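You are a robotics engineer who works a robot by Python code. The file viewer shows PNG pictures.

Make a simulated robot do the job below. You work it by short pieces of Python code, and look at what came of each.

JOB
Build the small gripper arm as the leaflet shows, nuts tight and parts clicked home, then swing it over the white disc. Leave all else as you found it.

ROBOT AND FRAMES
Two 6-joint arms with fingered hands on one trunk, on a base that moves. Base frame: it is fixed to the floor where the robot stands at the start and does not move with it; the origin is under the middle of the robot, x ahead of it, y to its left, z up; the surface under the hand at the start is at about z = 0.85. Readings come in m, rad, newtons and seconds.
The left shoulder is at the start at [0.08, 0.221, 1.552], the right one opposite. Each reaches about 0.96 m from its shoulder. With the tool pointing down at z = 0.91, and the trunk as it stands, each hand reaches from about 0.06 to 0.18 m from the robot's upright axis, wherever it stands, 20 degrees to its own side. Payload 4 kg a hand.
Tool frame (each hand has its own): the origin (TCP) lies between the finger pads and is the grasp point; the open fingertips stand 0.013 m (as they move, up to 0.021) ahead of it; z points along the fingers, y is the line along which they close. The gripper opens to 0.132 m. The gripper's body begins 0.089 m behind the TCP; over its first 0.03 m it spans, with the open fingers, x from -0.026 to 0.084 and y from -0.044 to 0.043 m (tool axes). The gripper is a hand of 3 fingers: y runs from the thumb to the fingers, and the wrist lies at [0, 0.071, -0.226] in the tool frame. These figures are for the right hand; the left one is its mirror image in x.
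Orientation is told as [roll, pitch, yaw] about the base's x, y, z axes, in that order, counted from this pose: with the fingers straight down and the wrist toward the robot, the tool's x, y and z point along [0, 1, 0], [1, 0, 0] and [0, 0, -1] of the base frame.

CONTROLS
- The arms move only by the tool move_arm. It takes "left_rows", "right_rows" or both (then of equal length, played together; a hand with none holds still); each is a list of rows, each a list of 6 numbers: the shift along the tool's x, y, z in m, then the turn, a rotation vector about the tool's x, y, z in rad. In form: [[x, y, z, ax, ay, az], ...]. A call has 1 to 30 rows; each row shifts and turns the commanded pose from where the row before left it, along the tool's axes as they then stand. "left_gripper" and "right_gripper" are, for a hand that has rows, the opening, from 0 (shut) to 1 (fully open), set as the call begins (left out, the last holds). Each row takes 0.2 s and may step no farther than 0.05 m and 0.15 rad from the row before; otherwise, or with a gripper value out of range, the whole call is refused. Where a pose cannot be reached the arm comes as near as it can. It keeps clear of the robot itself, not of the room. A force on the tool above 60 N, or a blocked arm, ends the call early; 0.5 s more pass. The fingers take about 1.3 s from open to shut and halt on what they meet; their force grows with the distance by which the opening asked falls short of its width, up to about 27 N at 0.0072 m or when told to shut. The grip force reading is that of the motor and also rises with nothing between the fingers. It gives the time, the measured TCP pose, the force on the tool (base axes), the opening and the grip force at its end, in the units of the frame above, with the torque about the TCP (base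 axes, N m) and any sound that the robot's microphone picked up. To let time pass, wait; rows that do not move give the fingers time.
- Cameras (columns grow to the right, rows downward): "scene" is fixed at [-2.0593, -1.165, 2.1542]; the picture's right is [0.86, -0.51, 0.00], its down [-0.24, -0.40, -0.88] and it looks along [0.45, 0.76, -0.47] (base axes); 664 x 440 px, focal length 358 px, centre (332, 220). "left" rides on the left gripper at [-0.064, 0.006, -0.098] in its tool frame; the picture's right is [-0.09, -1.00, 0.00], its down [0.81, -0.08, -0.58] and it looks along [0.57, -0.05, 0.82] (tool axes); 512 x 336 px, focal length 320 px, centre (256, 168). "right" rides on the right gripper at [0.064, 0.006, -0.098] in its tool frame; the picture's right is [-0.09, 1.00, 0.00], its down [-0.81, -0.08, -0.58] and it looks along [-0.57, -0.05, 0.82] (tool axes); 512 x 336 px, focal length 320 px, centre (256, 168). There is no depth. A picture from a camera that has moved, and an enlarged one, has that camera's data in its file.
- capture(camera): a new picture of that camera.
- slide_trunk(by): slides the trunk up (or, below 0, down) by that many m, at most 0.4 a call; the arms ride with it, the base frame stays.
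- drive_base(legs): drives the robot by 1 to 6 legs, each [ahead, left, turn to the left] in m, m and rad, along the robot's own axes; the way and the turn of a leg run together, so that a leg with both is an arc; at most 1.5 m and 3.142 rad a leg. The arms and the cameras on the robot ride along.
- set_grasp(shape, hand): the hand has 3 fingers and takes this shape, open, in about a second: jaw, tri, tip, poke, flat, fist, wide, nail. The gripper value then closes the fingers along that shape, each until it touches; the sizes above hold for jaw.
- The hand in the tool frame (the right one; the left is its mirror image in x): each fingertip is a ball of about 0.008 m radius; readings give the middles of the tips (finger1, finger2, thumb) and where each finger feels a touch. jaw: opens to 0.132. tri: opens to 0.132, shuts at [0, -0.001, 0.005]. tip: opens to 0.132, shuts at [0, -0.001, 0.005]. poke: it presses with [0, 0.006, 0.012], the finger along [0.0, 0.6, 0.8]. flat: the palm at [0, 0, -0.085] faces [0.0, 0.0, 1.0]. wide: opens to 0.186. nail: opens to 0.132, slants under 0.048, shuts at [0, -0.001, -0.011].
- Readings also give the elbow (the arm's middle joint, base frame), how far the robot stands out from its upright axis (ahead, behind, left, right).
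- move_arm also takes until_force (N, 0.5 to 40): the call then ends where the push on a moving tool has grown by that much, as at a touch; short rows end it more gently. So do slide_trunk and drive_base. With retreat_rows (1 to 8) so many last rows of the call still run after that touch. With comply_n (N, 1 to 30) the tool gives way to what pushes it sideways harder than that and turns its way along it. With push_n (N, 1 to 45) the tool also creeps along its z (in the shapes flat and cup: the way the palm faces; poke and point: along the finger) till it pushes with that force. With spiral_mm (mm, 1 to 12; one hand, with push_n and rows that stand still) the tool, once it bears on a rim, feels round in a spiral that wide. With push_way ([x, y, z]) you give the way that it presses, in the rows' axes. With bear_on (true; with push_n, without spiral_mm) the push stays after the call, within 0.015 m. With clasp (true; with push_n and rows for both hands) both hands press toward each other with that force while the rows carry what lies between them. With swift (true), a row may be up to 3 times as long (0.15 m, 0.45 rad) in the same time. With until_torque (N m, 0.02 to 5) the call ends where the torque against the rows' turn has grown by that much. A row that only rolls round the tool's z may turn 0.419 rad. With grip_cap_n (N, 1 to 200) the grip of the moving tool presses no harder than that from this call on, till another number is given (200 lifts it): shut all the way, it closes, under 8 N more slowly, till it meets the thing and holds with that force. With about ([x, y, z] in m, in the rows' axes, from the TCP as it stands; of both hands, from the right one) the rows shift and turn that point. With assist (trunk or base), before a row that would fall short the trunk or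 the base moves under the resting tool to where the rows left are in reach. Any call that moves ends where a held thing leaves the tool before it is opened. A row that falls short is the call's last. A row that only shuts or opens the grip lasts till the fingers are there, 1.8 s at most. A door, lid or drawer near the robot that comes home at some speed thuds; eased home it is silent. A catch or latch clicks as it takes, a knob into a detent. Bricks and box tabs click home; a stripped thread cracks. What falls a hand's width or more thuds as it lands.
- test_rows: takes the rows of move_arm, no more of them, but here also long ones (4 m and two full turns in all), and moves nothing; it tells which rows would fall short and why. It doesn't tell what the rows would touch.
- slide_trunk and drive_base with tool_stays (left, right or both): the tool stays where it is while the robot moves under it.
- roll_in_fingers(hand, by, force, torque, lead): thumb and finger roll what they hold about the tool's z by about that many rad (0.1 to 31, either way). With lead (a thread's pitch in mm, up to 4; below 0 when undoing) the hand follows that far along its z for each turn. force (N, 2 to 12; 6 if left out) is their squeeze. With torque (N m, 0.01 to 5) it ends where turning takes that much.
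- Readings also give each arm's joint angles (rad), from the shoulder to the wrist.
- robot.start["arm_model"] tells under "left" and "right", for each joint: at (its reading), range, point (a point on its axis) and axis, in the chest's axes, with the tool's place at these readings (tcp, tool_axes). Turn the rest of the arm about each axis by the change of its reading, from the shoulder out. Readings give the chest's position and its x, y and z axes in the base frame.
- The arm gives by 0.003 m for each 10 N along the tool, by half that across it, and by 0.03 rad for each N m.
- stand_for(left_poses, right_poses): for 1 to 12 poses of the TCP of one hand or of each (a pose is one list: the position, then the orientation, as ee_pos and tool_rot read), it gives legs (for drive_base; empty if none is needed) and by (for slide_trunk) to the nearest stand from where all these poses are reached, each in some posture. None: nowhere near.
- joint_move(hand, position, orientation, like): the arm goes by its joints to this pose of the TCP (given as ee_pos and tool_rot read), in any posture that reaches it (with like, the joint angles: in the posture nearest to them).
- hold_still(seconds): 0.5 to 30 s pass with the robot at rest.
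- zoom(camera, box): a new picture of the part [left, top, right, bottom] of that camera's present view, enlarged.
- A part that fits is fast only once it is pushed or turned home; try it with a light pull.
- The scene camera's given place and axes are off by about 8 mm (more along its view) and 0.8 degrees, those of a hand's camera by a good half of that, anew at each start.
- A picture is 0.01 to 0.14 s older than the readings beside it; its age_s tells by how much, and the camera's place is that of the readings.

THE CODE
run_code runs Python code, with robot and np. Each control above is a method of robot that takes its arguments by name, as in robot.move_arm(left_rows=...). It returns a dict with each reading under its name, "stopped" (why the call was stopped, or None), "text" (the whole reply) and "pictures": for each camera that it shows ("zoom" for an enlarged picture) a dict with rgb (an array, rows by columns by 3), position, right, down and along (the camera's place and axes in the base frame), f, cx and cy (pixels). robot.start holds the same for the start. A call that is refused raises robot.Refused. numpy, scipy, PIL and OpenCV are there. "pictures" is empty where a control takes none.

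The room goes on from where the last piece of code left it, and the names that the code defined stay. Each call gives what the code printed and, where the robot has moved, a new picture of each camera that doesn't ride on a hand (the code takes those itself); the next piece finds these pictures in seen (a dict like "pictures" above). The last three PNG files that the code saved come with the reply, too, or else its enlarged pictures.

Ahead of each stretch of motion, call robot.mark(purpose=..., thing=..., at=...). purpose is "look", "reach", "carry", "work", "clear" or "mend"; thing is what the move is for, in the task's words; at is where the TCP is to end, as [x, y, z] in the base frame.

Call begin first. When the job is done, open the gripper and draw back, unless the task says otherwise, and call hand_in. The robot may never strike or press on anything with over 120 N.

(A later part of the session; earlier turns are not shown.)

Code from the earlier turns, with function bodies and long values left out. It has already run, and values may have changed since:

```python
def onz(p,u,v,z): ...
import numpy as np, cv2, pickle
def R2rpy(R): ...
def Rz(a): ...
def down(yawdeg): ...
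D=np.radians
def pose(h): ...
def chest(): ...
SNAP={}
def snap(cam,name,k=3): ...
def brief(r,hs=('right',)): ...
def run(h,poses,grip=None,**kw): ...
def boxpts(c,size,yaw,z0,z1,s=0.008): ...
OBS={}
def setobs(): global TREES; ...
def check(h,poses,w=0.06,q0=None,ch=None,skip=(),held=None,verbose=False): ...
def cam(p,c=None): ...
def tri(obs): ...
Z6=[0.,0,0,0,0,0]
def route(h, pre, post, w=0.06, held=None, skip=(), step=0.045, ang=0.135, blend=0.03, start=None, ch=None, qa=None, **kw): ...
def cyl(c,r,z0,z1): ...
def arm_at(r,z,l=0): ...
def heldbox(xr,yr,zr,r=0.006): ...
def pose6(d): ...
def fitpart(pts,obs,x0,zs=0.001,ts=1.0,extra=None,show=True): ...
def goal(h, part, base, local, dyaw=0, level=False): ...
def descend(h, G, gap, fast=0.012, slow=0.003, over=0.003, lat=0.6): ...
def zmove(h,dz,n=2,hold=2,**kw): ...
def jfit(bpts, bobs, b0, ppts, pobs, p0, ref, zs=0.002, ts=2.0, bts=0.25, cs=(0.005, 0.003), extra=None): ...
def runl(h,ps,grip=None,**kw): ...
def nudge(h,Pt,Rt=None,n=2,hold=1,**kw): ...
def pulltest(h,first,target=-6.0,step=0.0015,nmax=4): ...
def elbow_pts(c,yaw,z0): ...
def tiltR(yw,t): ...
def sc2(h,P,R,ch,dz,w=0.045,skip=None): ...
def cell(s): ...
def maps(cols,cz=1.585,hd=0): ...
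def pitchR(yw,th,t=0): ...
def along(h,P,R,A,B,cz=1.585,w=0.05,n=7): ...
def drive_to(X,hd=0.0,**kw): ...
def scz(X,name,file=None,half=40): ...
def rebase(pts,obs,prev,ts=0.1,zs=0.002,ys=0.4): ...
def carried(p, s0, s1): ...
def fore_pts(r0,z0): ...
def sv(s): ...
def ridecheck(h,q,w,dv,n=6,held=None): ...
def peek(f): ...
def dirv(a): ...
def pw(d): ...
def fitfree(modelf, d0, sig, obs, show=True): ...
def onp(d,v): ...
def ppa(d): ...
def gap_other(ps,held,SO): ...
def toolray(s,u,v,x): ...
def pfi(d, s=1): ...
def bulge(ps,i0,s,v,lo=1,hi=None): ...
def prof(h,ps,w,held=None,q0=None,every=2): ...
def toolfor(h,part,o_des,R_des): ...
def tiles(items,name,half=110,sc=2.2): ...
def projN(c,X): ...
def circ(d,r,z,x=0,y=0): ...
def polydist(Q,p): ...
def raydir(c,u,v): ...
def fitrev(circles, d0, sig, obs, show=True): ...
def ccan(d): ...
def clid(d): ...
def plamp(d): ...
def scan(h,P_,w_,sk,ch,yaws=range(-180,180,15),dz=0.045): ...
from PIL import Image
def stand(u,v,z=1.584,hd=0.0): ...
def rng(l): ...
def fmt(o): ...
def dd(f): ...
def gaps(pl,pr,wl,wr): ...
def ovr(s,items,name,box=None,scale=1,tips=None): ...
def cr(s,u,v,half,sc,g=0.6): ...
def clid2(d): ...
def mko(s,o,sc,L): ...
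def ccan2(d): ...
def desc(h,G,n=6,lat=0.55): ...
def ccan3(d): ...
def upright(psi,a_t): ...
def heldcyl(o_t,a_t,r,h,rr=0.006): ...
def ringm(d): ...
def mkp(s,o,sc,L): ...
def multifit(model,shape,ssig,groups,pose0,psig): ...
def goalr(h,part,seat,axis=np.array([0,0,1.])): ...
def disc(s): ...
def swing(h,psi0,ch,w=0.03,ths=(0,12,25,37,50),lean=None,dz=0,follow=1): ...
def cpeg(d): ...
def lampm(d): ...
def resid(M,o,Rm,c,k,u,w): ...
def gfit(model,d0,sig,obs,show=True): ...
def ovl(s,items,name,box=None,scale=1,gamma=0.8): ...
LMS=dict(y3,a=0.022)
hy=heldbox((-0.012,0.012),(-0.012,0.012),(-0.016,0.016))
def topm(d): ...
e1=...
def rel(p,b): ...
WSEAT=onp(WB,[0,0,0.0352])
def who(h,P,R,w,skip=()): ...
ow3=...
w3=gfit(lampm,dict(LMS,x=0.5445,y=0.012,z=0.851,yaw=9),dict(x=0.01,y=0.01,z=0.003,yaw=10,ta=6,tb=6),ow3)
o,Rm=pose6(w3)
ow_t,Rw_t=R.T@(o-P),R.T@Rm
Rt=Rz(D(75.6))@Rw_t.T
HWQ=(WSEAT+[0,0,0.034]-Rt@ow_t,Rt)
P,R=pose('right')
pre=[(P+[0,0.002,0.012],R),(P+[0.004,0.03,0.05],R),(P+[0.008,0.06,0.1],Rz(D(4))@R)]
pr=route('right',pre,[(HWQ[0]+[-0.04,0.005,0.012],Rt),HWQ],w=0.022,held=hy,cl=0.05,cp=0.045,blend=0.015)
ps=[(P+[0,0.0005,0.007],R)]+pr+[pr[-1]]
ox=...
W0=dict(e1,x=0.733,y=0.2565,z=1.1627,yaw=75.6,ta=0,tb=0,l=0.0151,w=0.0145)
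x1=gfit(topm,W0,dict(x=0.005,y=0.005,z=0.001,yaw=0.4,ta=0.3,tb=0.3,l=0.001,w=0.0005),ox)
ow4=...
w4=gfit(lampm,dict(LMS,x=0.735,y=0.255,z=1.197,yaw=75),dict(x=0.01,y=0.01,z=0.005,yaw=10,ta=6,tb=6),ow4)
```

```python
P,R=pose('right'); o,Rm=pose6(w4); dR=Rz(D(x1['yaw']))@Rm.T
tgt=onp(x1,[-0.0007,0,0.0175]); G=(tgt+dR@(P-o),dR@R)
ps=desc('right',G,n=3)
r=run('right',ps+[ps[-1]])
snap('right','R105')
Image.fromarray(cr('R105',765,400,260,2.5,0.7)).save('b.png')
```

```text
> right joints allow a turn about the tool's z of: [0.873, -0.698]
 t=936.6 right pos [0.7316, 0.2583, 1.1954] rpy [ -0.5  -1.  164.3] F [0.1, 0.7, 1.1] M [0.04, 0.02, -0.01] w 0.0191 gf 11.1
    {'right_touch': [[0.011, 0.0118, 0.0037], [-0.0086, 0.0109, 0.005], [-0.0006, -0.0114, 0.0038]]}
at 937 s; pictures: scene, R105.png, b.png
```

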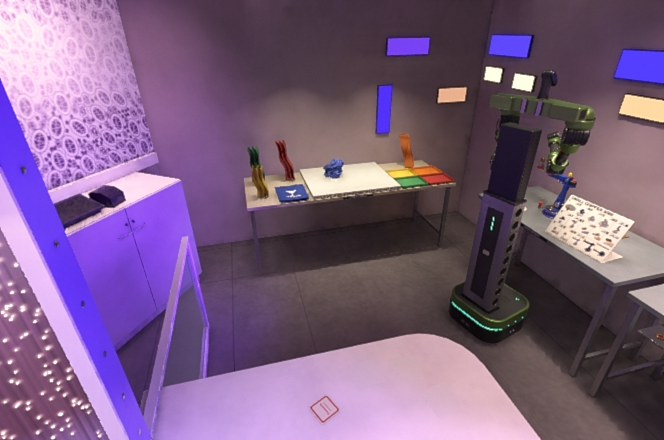

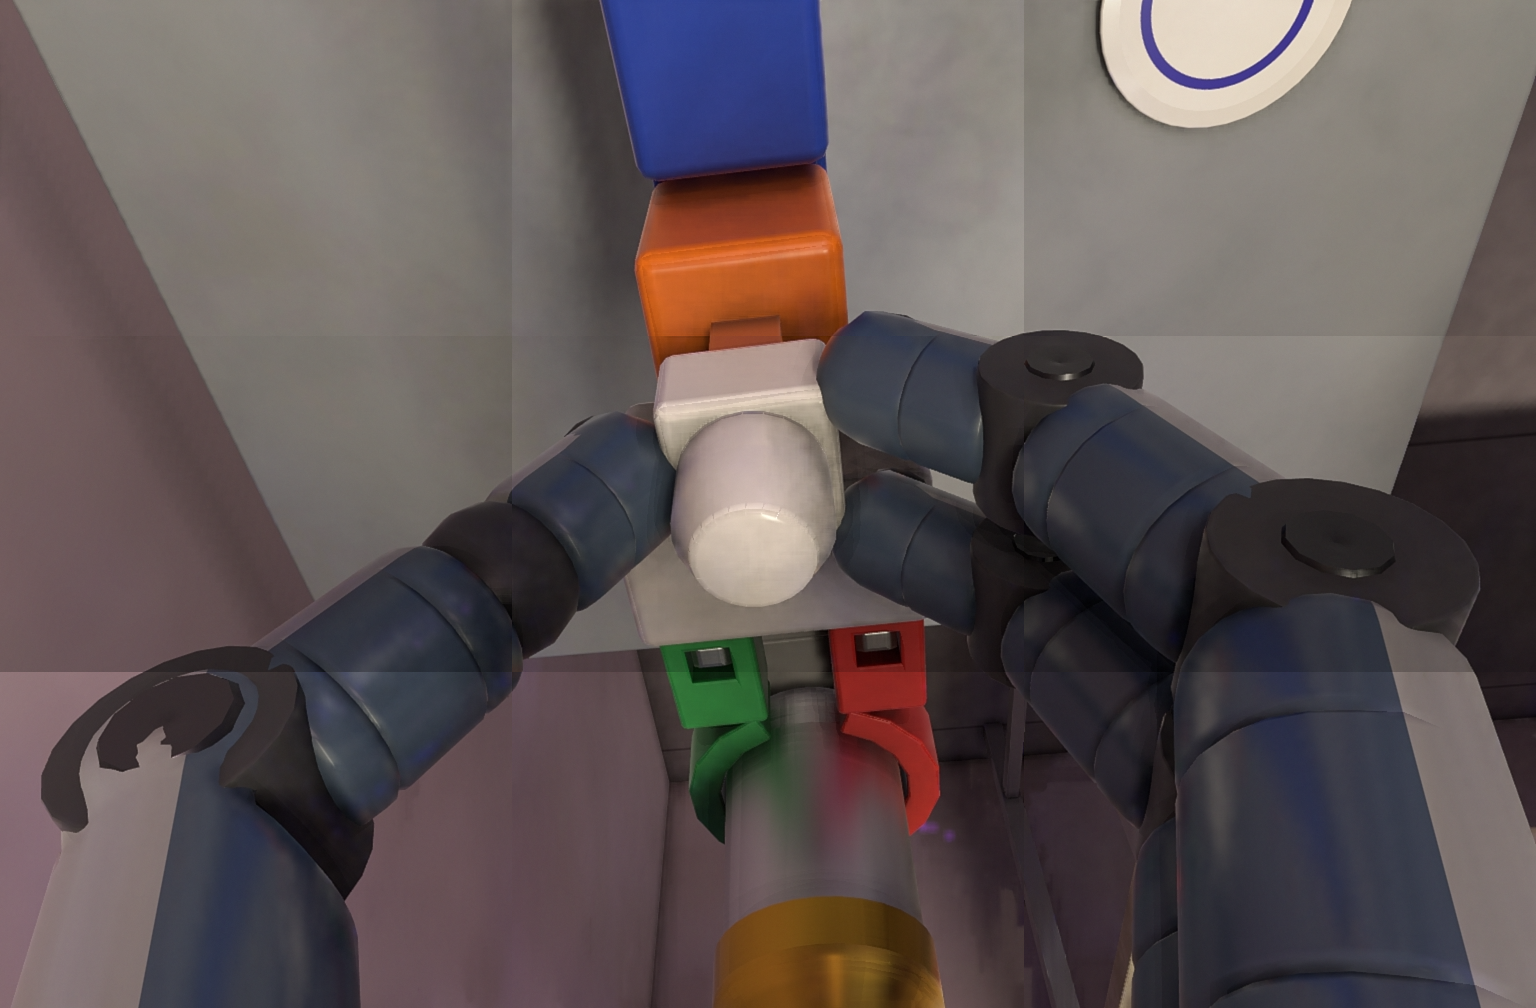

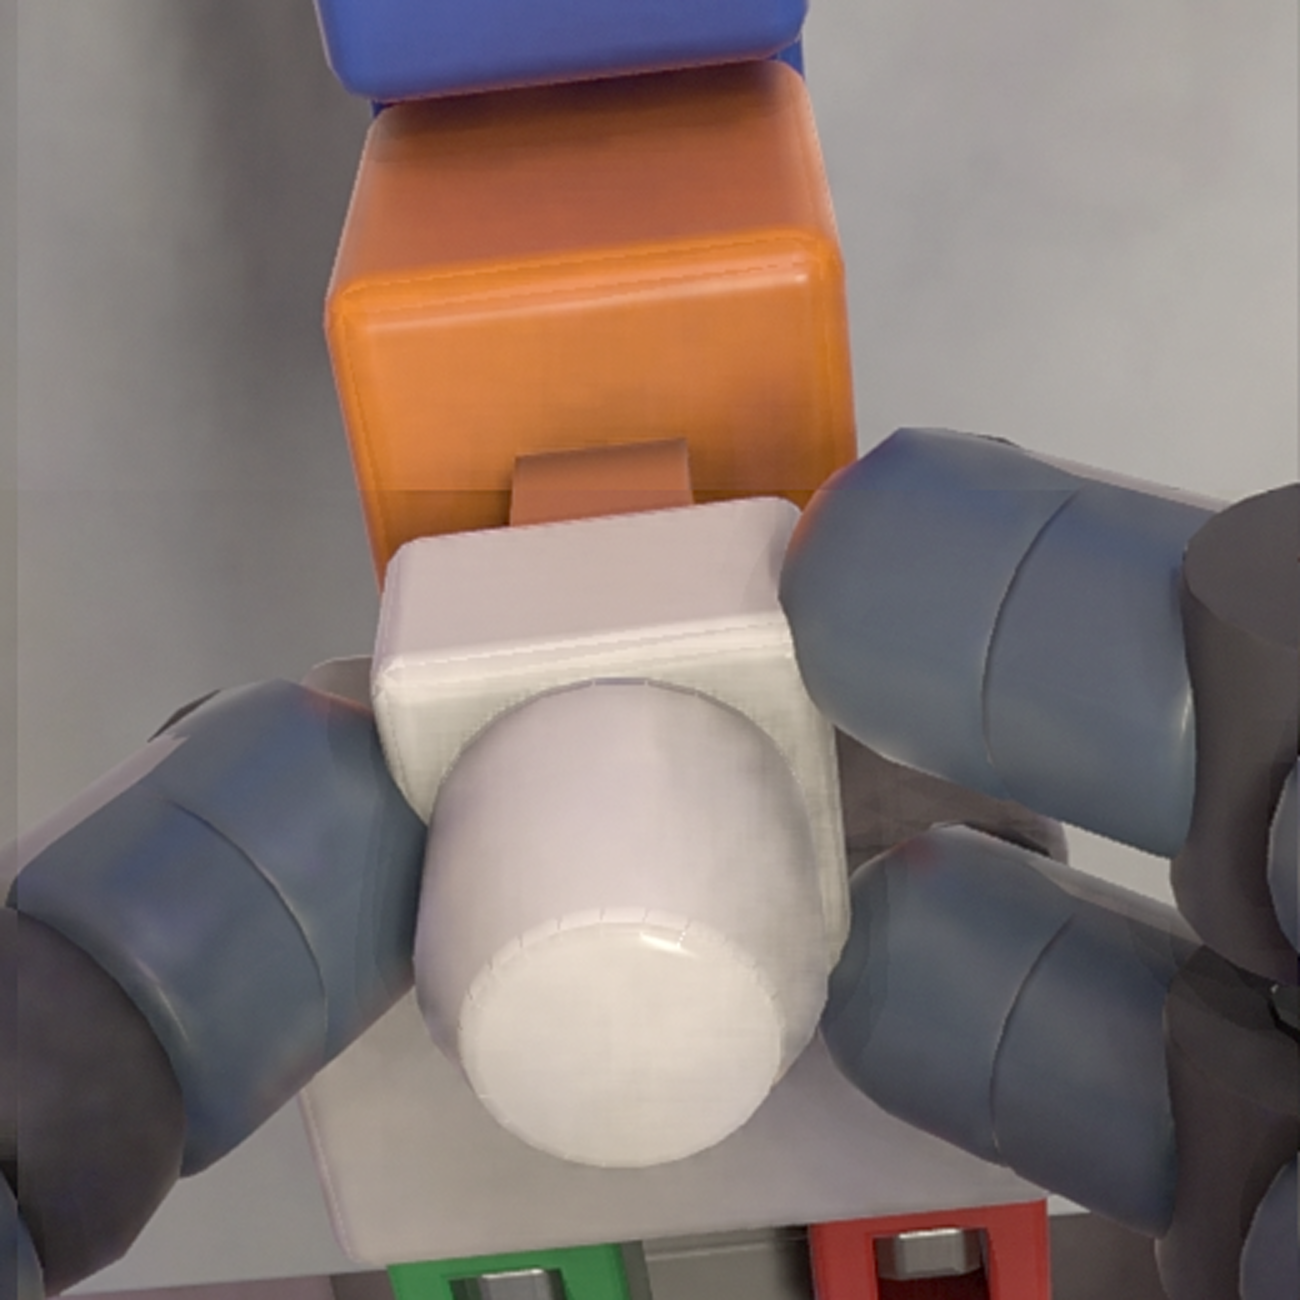

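```python
ox2=mko('R105',(505,140),2.5,{'tmm-tmp':[(375,289),(795,239)],'smm-spm':[(326,335),(380,585)],'smp-spp':[(845,280),(858,450)],'pbmm':[(515,457)],'pbmp':[(687,438)]})
x2=gfit(topm,x1,dict(x=0.005,y=0.005,z=0.001,yaw=0.3,ta=0.2,tb=0.2),ox2)
w5=gfit(lampm,dict(w4,z=1.18),dict(x=0.01,y=0.01,z=0.005,yaw=10,ta=6,tb=6),[('R105',)+o[1:] for o in ow4])
rel(w5,x2)
P,R=pose('right'); d=onp(x2,[-0.0006,0,0])-pose6(w5)[0]; print(d)
if np.hypot(d[0],d[1])<0.0022:
    robot.mark(purpose='work',thing='white lamp',at=[float(v) for v in P+d])
    zs=np.r_[0.001,np.linspace(0.004,-d[2]+0.007,8)]
    r=run('right',[(P+[d[0],d[1],-z],R) for z in zs],until_force=8)
    print('went',pose('right')[0]-P)
    snap('right','R106'); print(SNAP['R106']['P']-SNAP['R105']['P'])
    Image.fromarray(cr('R106',765,400,260,2.5,0.7)).save('b.png')
```

```text
{'x': '0.7319(0.0001)', 'y': '0.2568(0.0002)', 'z': '1.1627(0.0005)', 'yaw': '75.4361(0.2356)', 'ta': '0.0043(0.1990)', 'tb': '-0.0713(0.1980)'}
  res [-0.3 -0.2  0.  -0.8 -0.2 -0.4  0.7 -0.2  0.6 -0.5]
{'x': '0.7323(0.0001)', 'y': '0.2586(0.0002)', 'z': '1.1801(0.0005)', 'yaw': '75.7707(0.4447)', 'ta': '0.0277(0.3945)', 'tb': '0.0350(0.4048)'}
  res [-0.3 -0.4 -0.  -0.2 -0.3  0.1  0.1  0.7 -0.8 -0.8  1.  -0.8]
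part in base [0.0019 0.0001 0.0174] rot deg [0.1088 0.0038 0.3346]
[-0.0005 -0.0025 -0.0174]
at 937 s; pictures: none, as the robot has not moved
```

```python
r=run('right',[(P+[d[0],d[1],-0.001],R),(P+[d[0],d[1],-0.002],R),(P+[d[0],d[1],-0.002],R)])
snap('right','R106'); print(SNAP['R106']['P']-SNAP['R105']['P'])
Image.fromarray(cr('R106',765,400,260,2.5,0.7)).save('b.png')
```

```text
> right joints allow a turn about the tool's z of: [0.873, -0.698]
 t=937.4 right pos [0.7302, 0.2571, 1.1944] rpy [ -0.5  -1.  164.3] F [0.3, -0.5, 0.0] M [0.0, -0.02, 0.0] w 0.0191 gf 11.1
    {'right_touch': [[0.0111, 0.0119, 0.0037], [-0.0087, 0.0109, 0.0045], [-0.0003, -0.0107, 0.0042]]}
[-0.0008 -0.0037 -0.0016]
at 937 s; pictures: scene, R106.png, b.png
```

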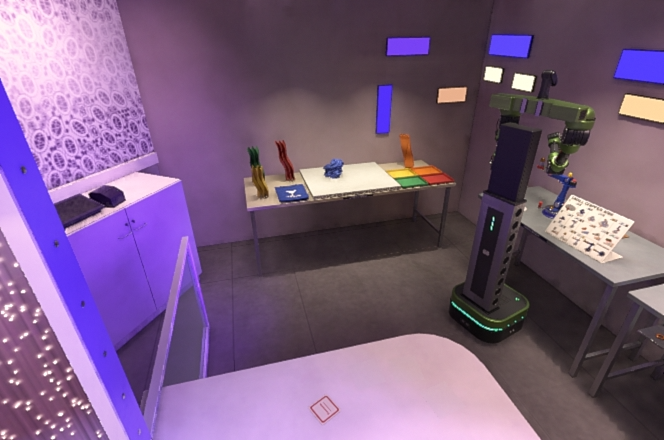

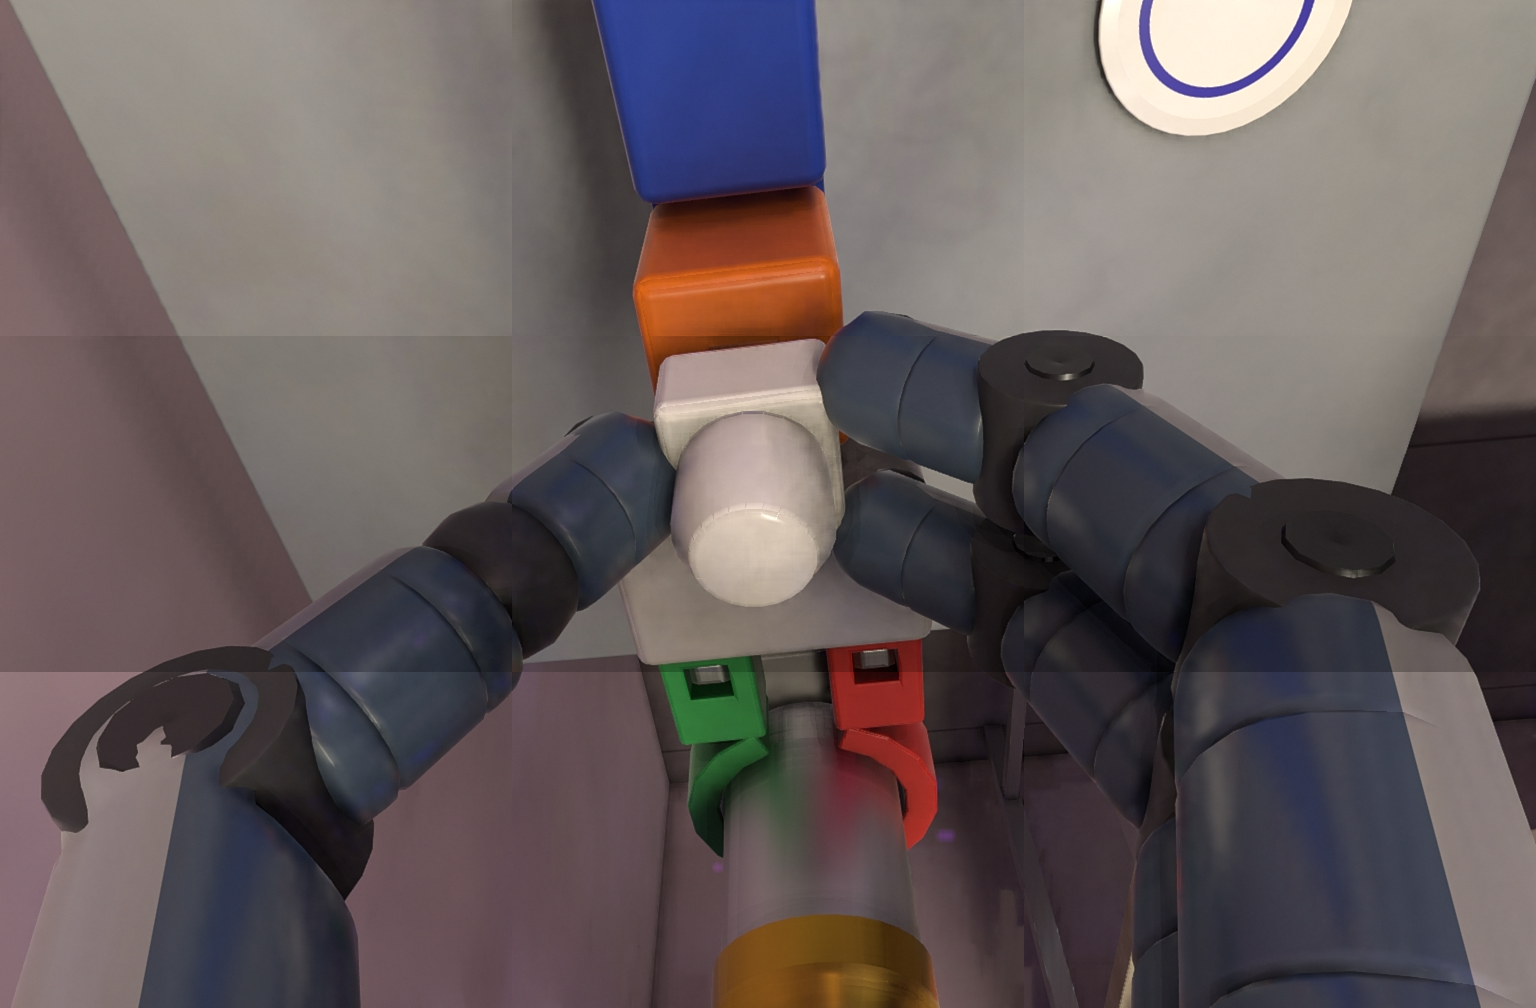

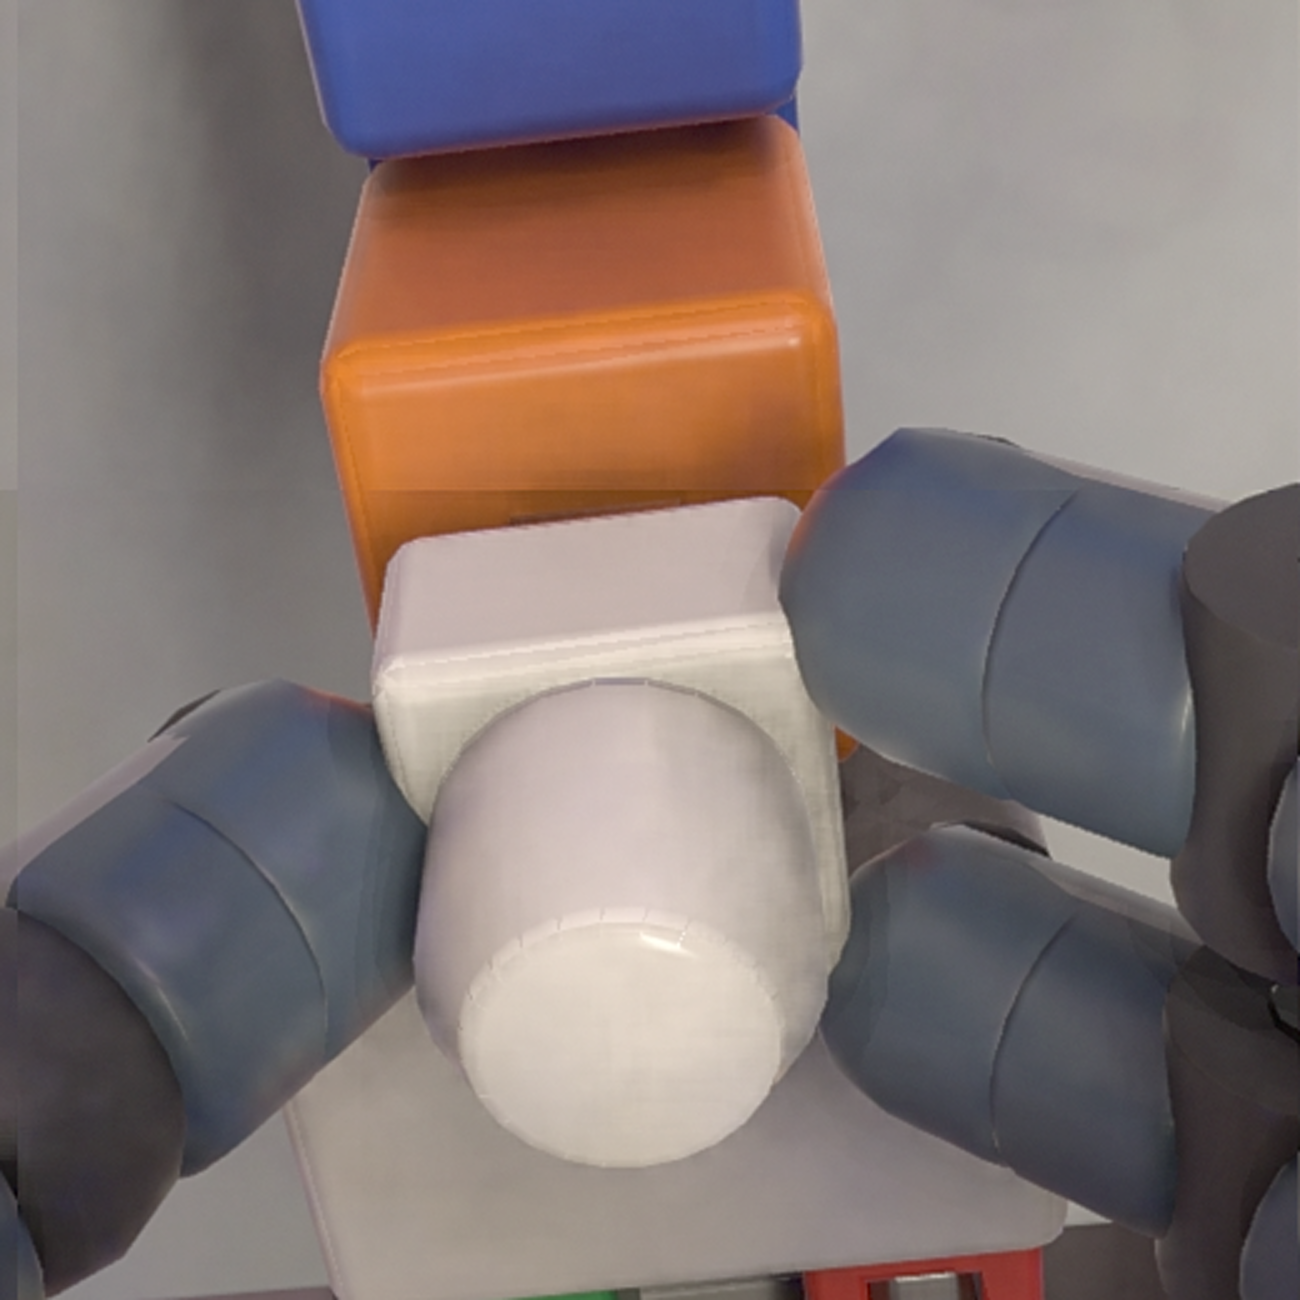

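```python
ox3=mko('R106',(505,140),2.5,{'tmm-tmp':[(370,351),(790,302)],'smm-spm':[(320,395),(372,630)],'smp-spp':[(838,340),(846,460)],'pbmm':[(511,519)],'pbmp':[(683,500)]})
x3=gfit(topm,x1,dict(x=0.005,y=0.005,z=0.001,yaw=0.3,ta=0.2,tb=0.2),ox3)
w6=gfit(lampm,dict(w5,z=1.178),dict(x=0.01,y=0.01,z=0.005,yaw=10,ta=6,tb=6),[('R106',)+o[1:] for o in ow4])
rel(w6,x3)
P,R=pose('right'); d=onp(x3,[-0.0006,0,0])-pose6(w6)[0]; print(d)
if np.hypot(d[0],d[1])<0.0016:
    robot.mark(purpose='work',thing='white lamp',at=[float(v) for v in P+d])
    zs=np.r_[0.0015,np.linspace(0.004,-d[2]+0.007,8)]
    r=run('right',[(P+[0.6*d[0],0.6*d[1],-z],R) for z in zs],until_force=8)
    print('went',pose('right')[0]-P)
    snap('right','R107'); print(SNAP['R107']['P']-SNAP['R106']['P'])
    Image.fromarray(cr('R107',765,400,260,2.5,0.7)).save('b.png')
```

```text
{'x': '0.7326(0.0001)', 'y': '0.2558(0.0002)', 'z': '1.1629(0.0005)', 'yaw': '75.4297(0.2443)', 'ta': '0.0224(0.1996)', 'tb': '-0.0876(0.1977)'}
  res [-0.9 -0.7  0.2 -0.6 -0.1  0.4  0.1 -0.8 -0.2 -1. ]
{'x': '0.7315(0.0001)', 'y': '0.2550(0.0002)', 'z': '1.1785(0.0005)', 'yaw': '75.7394(0.4449)', 'ta': '0.0420(0.3946)', 'tb': '-0.0484(0.4049)'}
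  res [-0.3 -0.4 -0.  -0.2 -0.3  0.1  0.1  0.7 -0.8 -0.8  1.  -0.8]
part in base [-0.001   0.0008  0.0156] rot deg [ 0.0428 -0.0093  0.3096]
[ 0.0009  0.0002 -0.0156]
STOPPED: stopped in row 9 (right hand): the force on the tool changed by as much as was asked; the commanded pose now lies on the row's line, as far along as the tool got
  > right joints allow a turn about the tool's z of: [0.873, -0.698]
  > heard: snap
  > stopped in row 9 (right hand): the force on the tool changed by as much as was asked; the commanded pose now lies on the row's line, as far along as the tool got
 t=939.8 right pos [0.7326, 0.2586, 1.1791] rpy [ -0.4  -1.1 164.3] F [0.2, 0.7, 2.6] M [0.0, 0.0, 0.04] w 0.0199 gf 15.5
    {'right_touch': [[0.0116, 0.0111, 0.0039], [-0.0097, 0.012, 0.0046], [-0.0003, -0.0119, 0.0033]]}
went [ 0.0024  0.0015 -0.0153]
[ 0.0011  0.0012 -0.0147]
at 940 s; pictures: scene, R107.png, b.png
```

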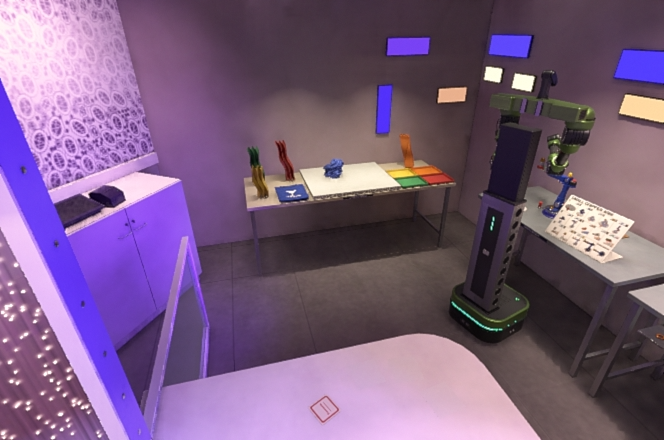

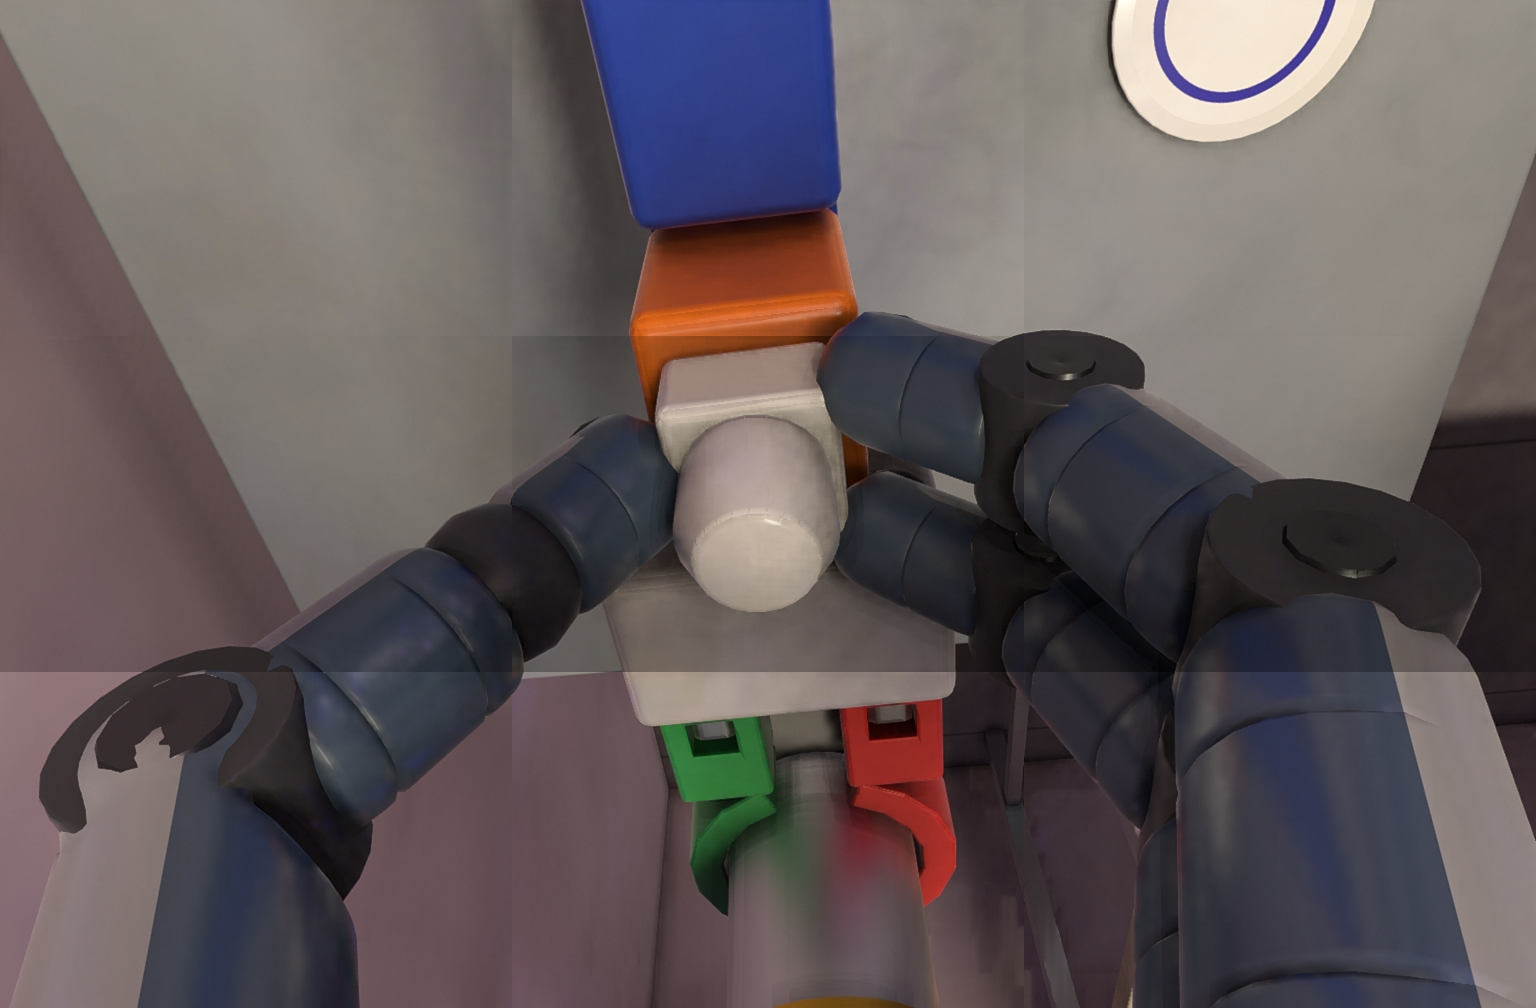

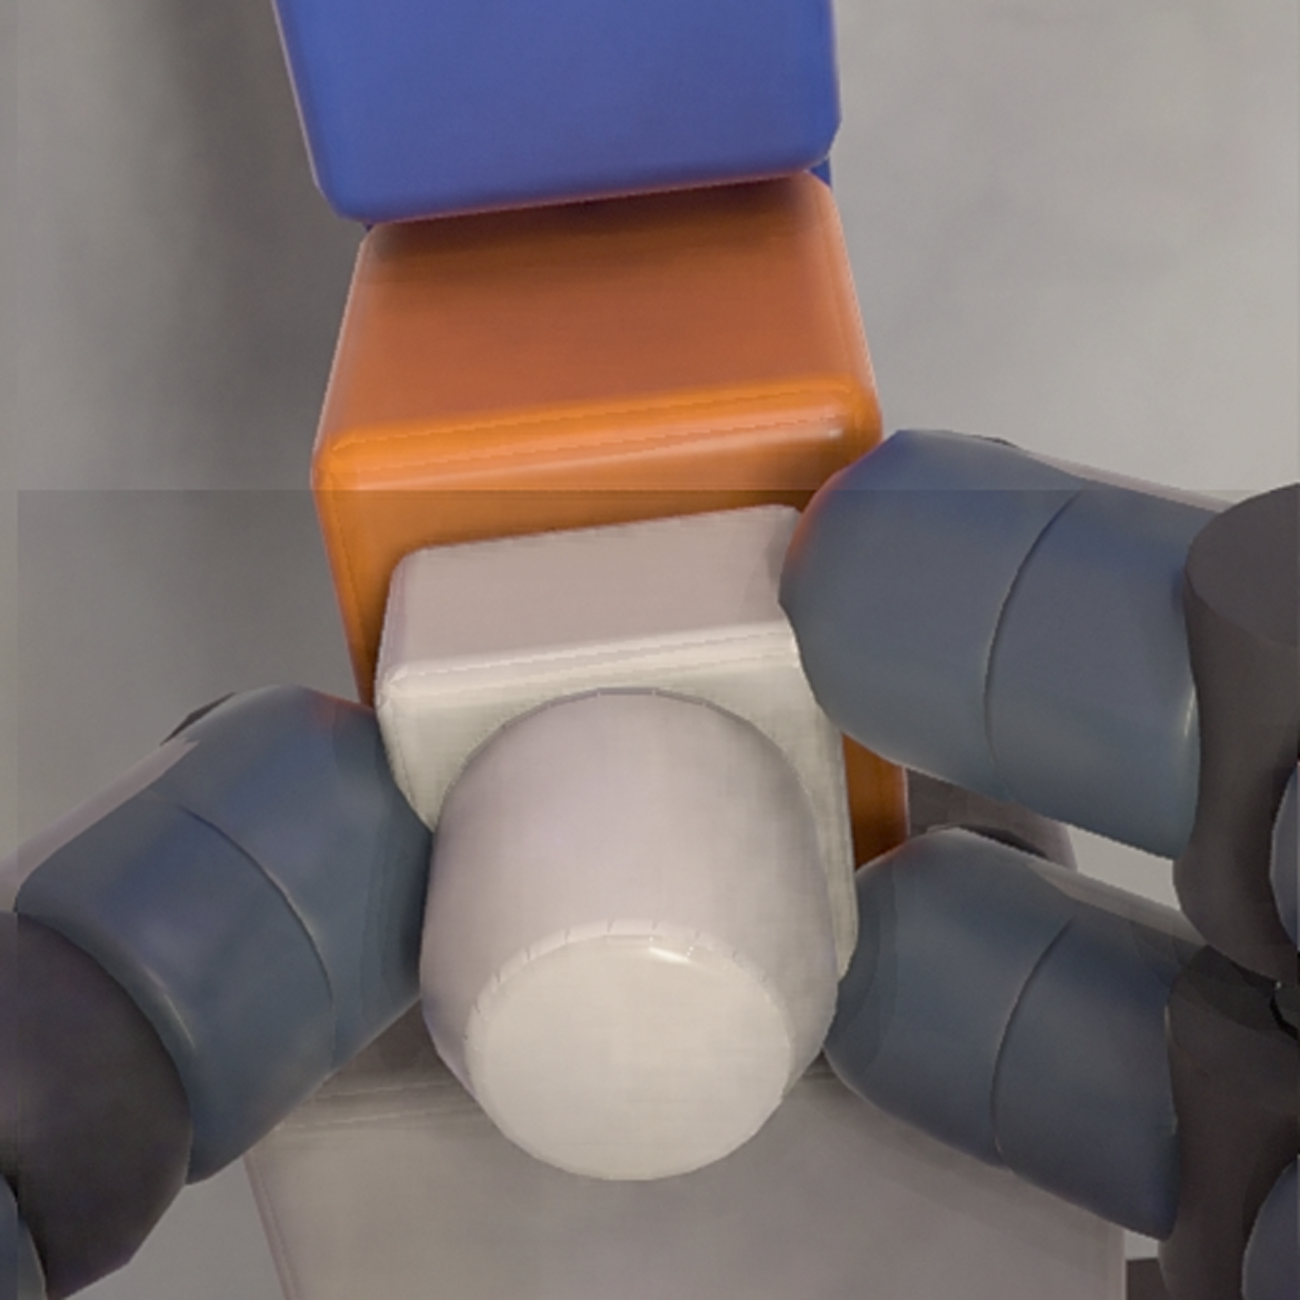

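```python
P0=pose('right')[0].copy()
r=zmove('right',0.0038,n=1,hold=3)
print(pose('right')[0]-P0)
X,res=tri({'R97':(1004,247),'R99':(1028,279),'L19':(802,641),'L18':(764,862)}); print(X,res)
for s,uv in {'R97':(1004,247),'R98':(1018,266),'R99':(1028,279),'L19':(802,641),'L18':(764,862)}.items(): print(s,onz(cam(s),*uv,0.9386))
```

```text
> right joints allow a turn about the tool's z of: [0.873, -0.698]
 t=940.6 right pos [0.7331, 0.2567, 1.1807] rpy [ -0.4  -1.1 164.3] F [0.6, 2.6, -2.7] M [0.03, 0.03, -0.04] w 0.0198 gf 15.6
    {'right_mean force': [0.87, 2.4, -2.65], 'right_touch': [[0.0108, 0.0107, 0.0044], [-0.01, 0.0124, 0.0055], [0.0001, -0.0113, 0.003]]}
[ 0.0005 -0.0019  0.0016]
[0.6142 0.2089 0.9329] [6.4 1.4 3.8 2.5]
R97 [0.6172 0.2045 0.9386]
R98 [0.6157 0.2056 0.9386]
R99 [0.6154 0.2065 0.9386]
L19 [0.6159 0.2147 0.9386]
L18 [0.6171 0.2148 0.9386]
at 941 s; pictures: scene
```

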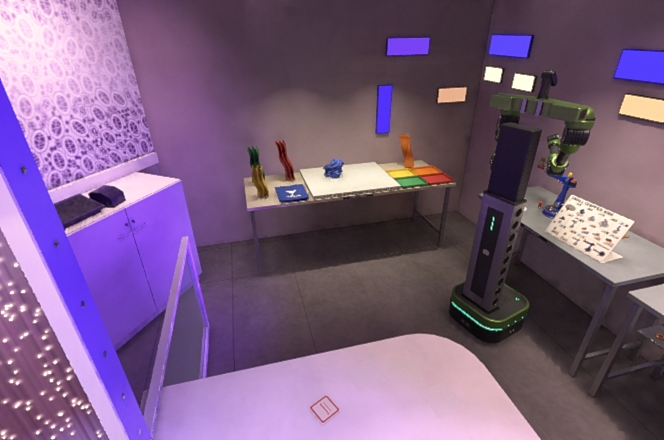

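```python
P,R=pose('right')
robot.mark(purpose='clear',thing='white lamp',at=[float(P[0]),float(P[1]),float(P[2]+0.045)])
r=brief(robot.move_arm(right_rows=[Z6]*3,right_gripper=0.042/0.132))
print(r['right_fingertips'])
o=pose6(x3)[0]
OBS['wl2']=np.vstack([boxpts(o,(0.022,0.022),75.4,1.163,1.177,0.005),cyl(o,0.0095,1.177,1.195)]); setobs()
HP=np.array([0.6142,0.2089,0.92])
for psi in (115,122,130): print(psi,swing('right',psi,chest(),w=0.042,ths=(0,10,20,30,40,50)))
P,R=pose('right'); HH=(HP+[0,0,0.055],down(124))
pre=[(P+[0,0,0.012],R),(P+[0,0,0.032],R)]
pr=pre+route('right',[(P+[0,0,0.048],R)],[(HH[0]+[-0.008,0.003,0.05],HH[1]),HH],w=0.042,cl=0.05,cp=0.045,blend=0.02,start=pre[-1],step=0.04)
qr=check('right',pr,w=0.042,skip=('wl2','wrist2','palm2')); prof('right',pr,0.042,every=1); print(gaps([pose('left')],pr,0.1,0.042).min()); print(np.array([np.r_[p[0],np.degrees(R2rpy(p[1]))] for p in pr]))
```

```text
> right joints allow a turn about the tool's z of: [0.873, -0.698]
 t=942.6 right pos [0.733, 0.2564, 1.181] rpy [ -0.5  -1.  164.3] F [0.3, 0.8, 0.4] M [0.04, 0.02, 0.03] w 0.0423 gf 0.0
    {'right_mean force': [0.52, 0.89, -0.29]}
[[0.0119, 0.0288, 0.0046], [-0.0123, 0.0291, 0.005], [-0.0003, -0.0294, 0.0042]]
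115 (np.float64(0.3881933436472671), (np.float64(0.014925431220457726), 'arm50'))
122 (np.float64(0.44672298964963875), (np.float64(0.013877410606249052), 'arm50'))
130 (np.float64(0.5190632484355271), (np.float64(0.013408964732140915), 'arm40'))
right: 13 rows, ikerr 0.0000, margin 0.15 @6, clear 0.030 handle @12, dq 0.14
0:0.011wl2 1:0.015wl2 2:0.030wl2 3:0.046wl2 4:0.043wl2 5:0.050wl2 6:0.044fore 7:0.046fore 8:0.051fore 9:0.053elbo 10:0.051fore 11:0.042elbo 12:0.030hand
0.134
[[  0.733    0.2564   1.193   -0.4584  -0.974  164.267 ]
 [  0.733    0.2564   1.213   -0.4584  -0.974  164.267 ]
 [  0.7287   0.2522   1.2342  -0.3497  -0.4233 163.336 ]
 [  0.7007   0.2388   1.2505  -0.3857   1.0858 158.0964]
 [  0.6695   0.2353   1.231   -0.8067   1.228  152.4427]
 [  0.6471   0.2353   1.2007  -1.0298   1.0407 147.9496]
 [  0.6297   0.2349   1.1673  -1.084    0.9155 143.8703]
 [  0.6159   0.2328   1.1322  -1.0246   0.8638 139.8523]
 [  0.6058   0.2285   1.0961  -0.867    0.8122 135.5772]
 [  0.6011   0.2216   1.0594  -0.5663   0.6094 130.5176]
 [  0.6058   0.2129   1.0231  -0.0899   0.1057 124.9024]
 [  0.6115   0.2099   0.9917   0.       0.     124.    ]
 [  0.6142   0.2089   0.975    0.       0.     124.    ]]
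at 943 s; pictures: scene
```

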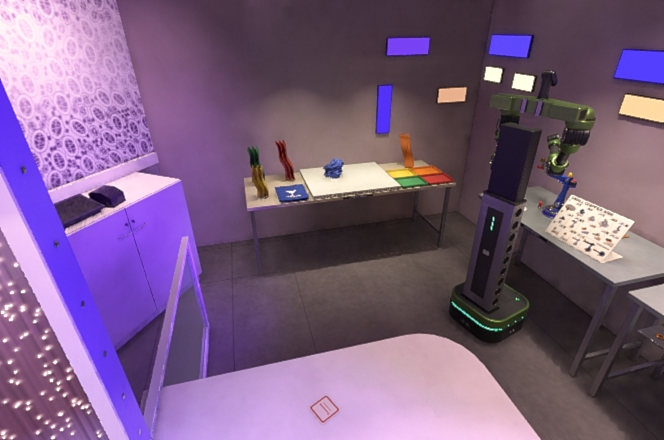

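```python
robot.mark(purpose='reach',thing='red handle of the turntable',at=[float(v) for v in HP])
r=run('right',pr+[pr[-1]])
snap('right','R108'); print(SNAP['R108']['P'])
scz(np.array([0.72,0.22,1.14]),'S10',file='a.png',half=30)
Image.fromarray(cr('R108',765,330,200,3.2,0.8)).save('b.png')
```

```text
> right joints allow a turn about the tool's z of: [0.698, -1.396]
 t=945.9 right pos [0.6103, 0.2116, 0.9776] rpy [  0.2   0.1 123.9] F [0.0, 0.5, -0.4] M [0.02, 0.0, 0.05] w 0.0424 gf 0.0
[0.6124 0.2102 0.9776]
at 946 s; pictures: scene, R108.png, a.png, b.png
```

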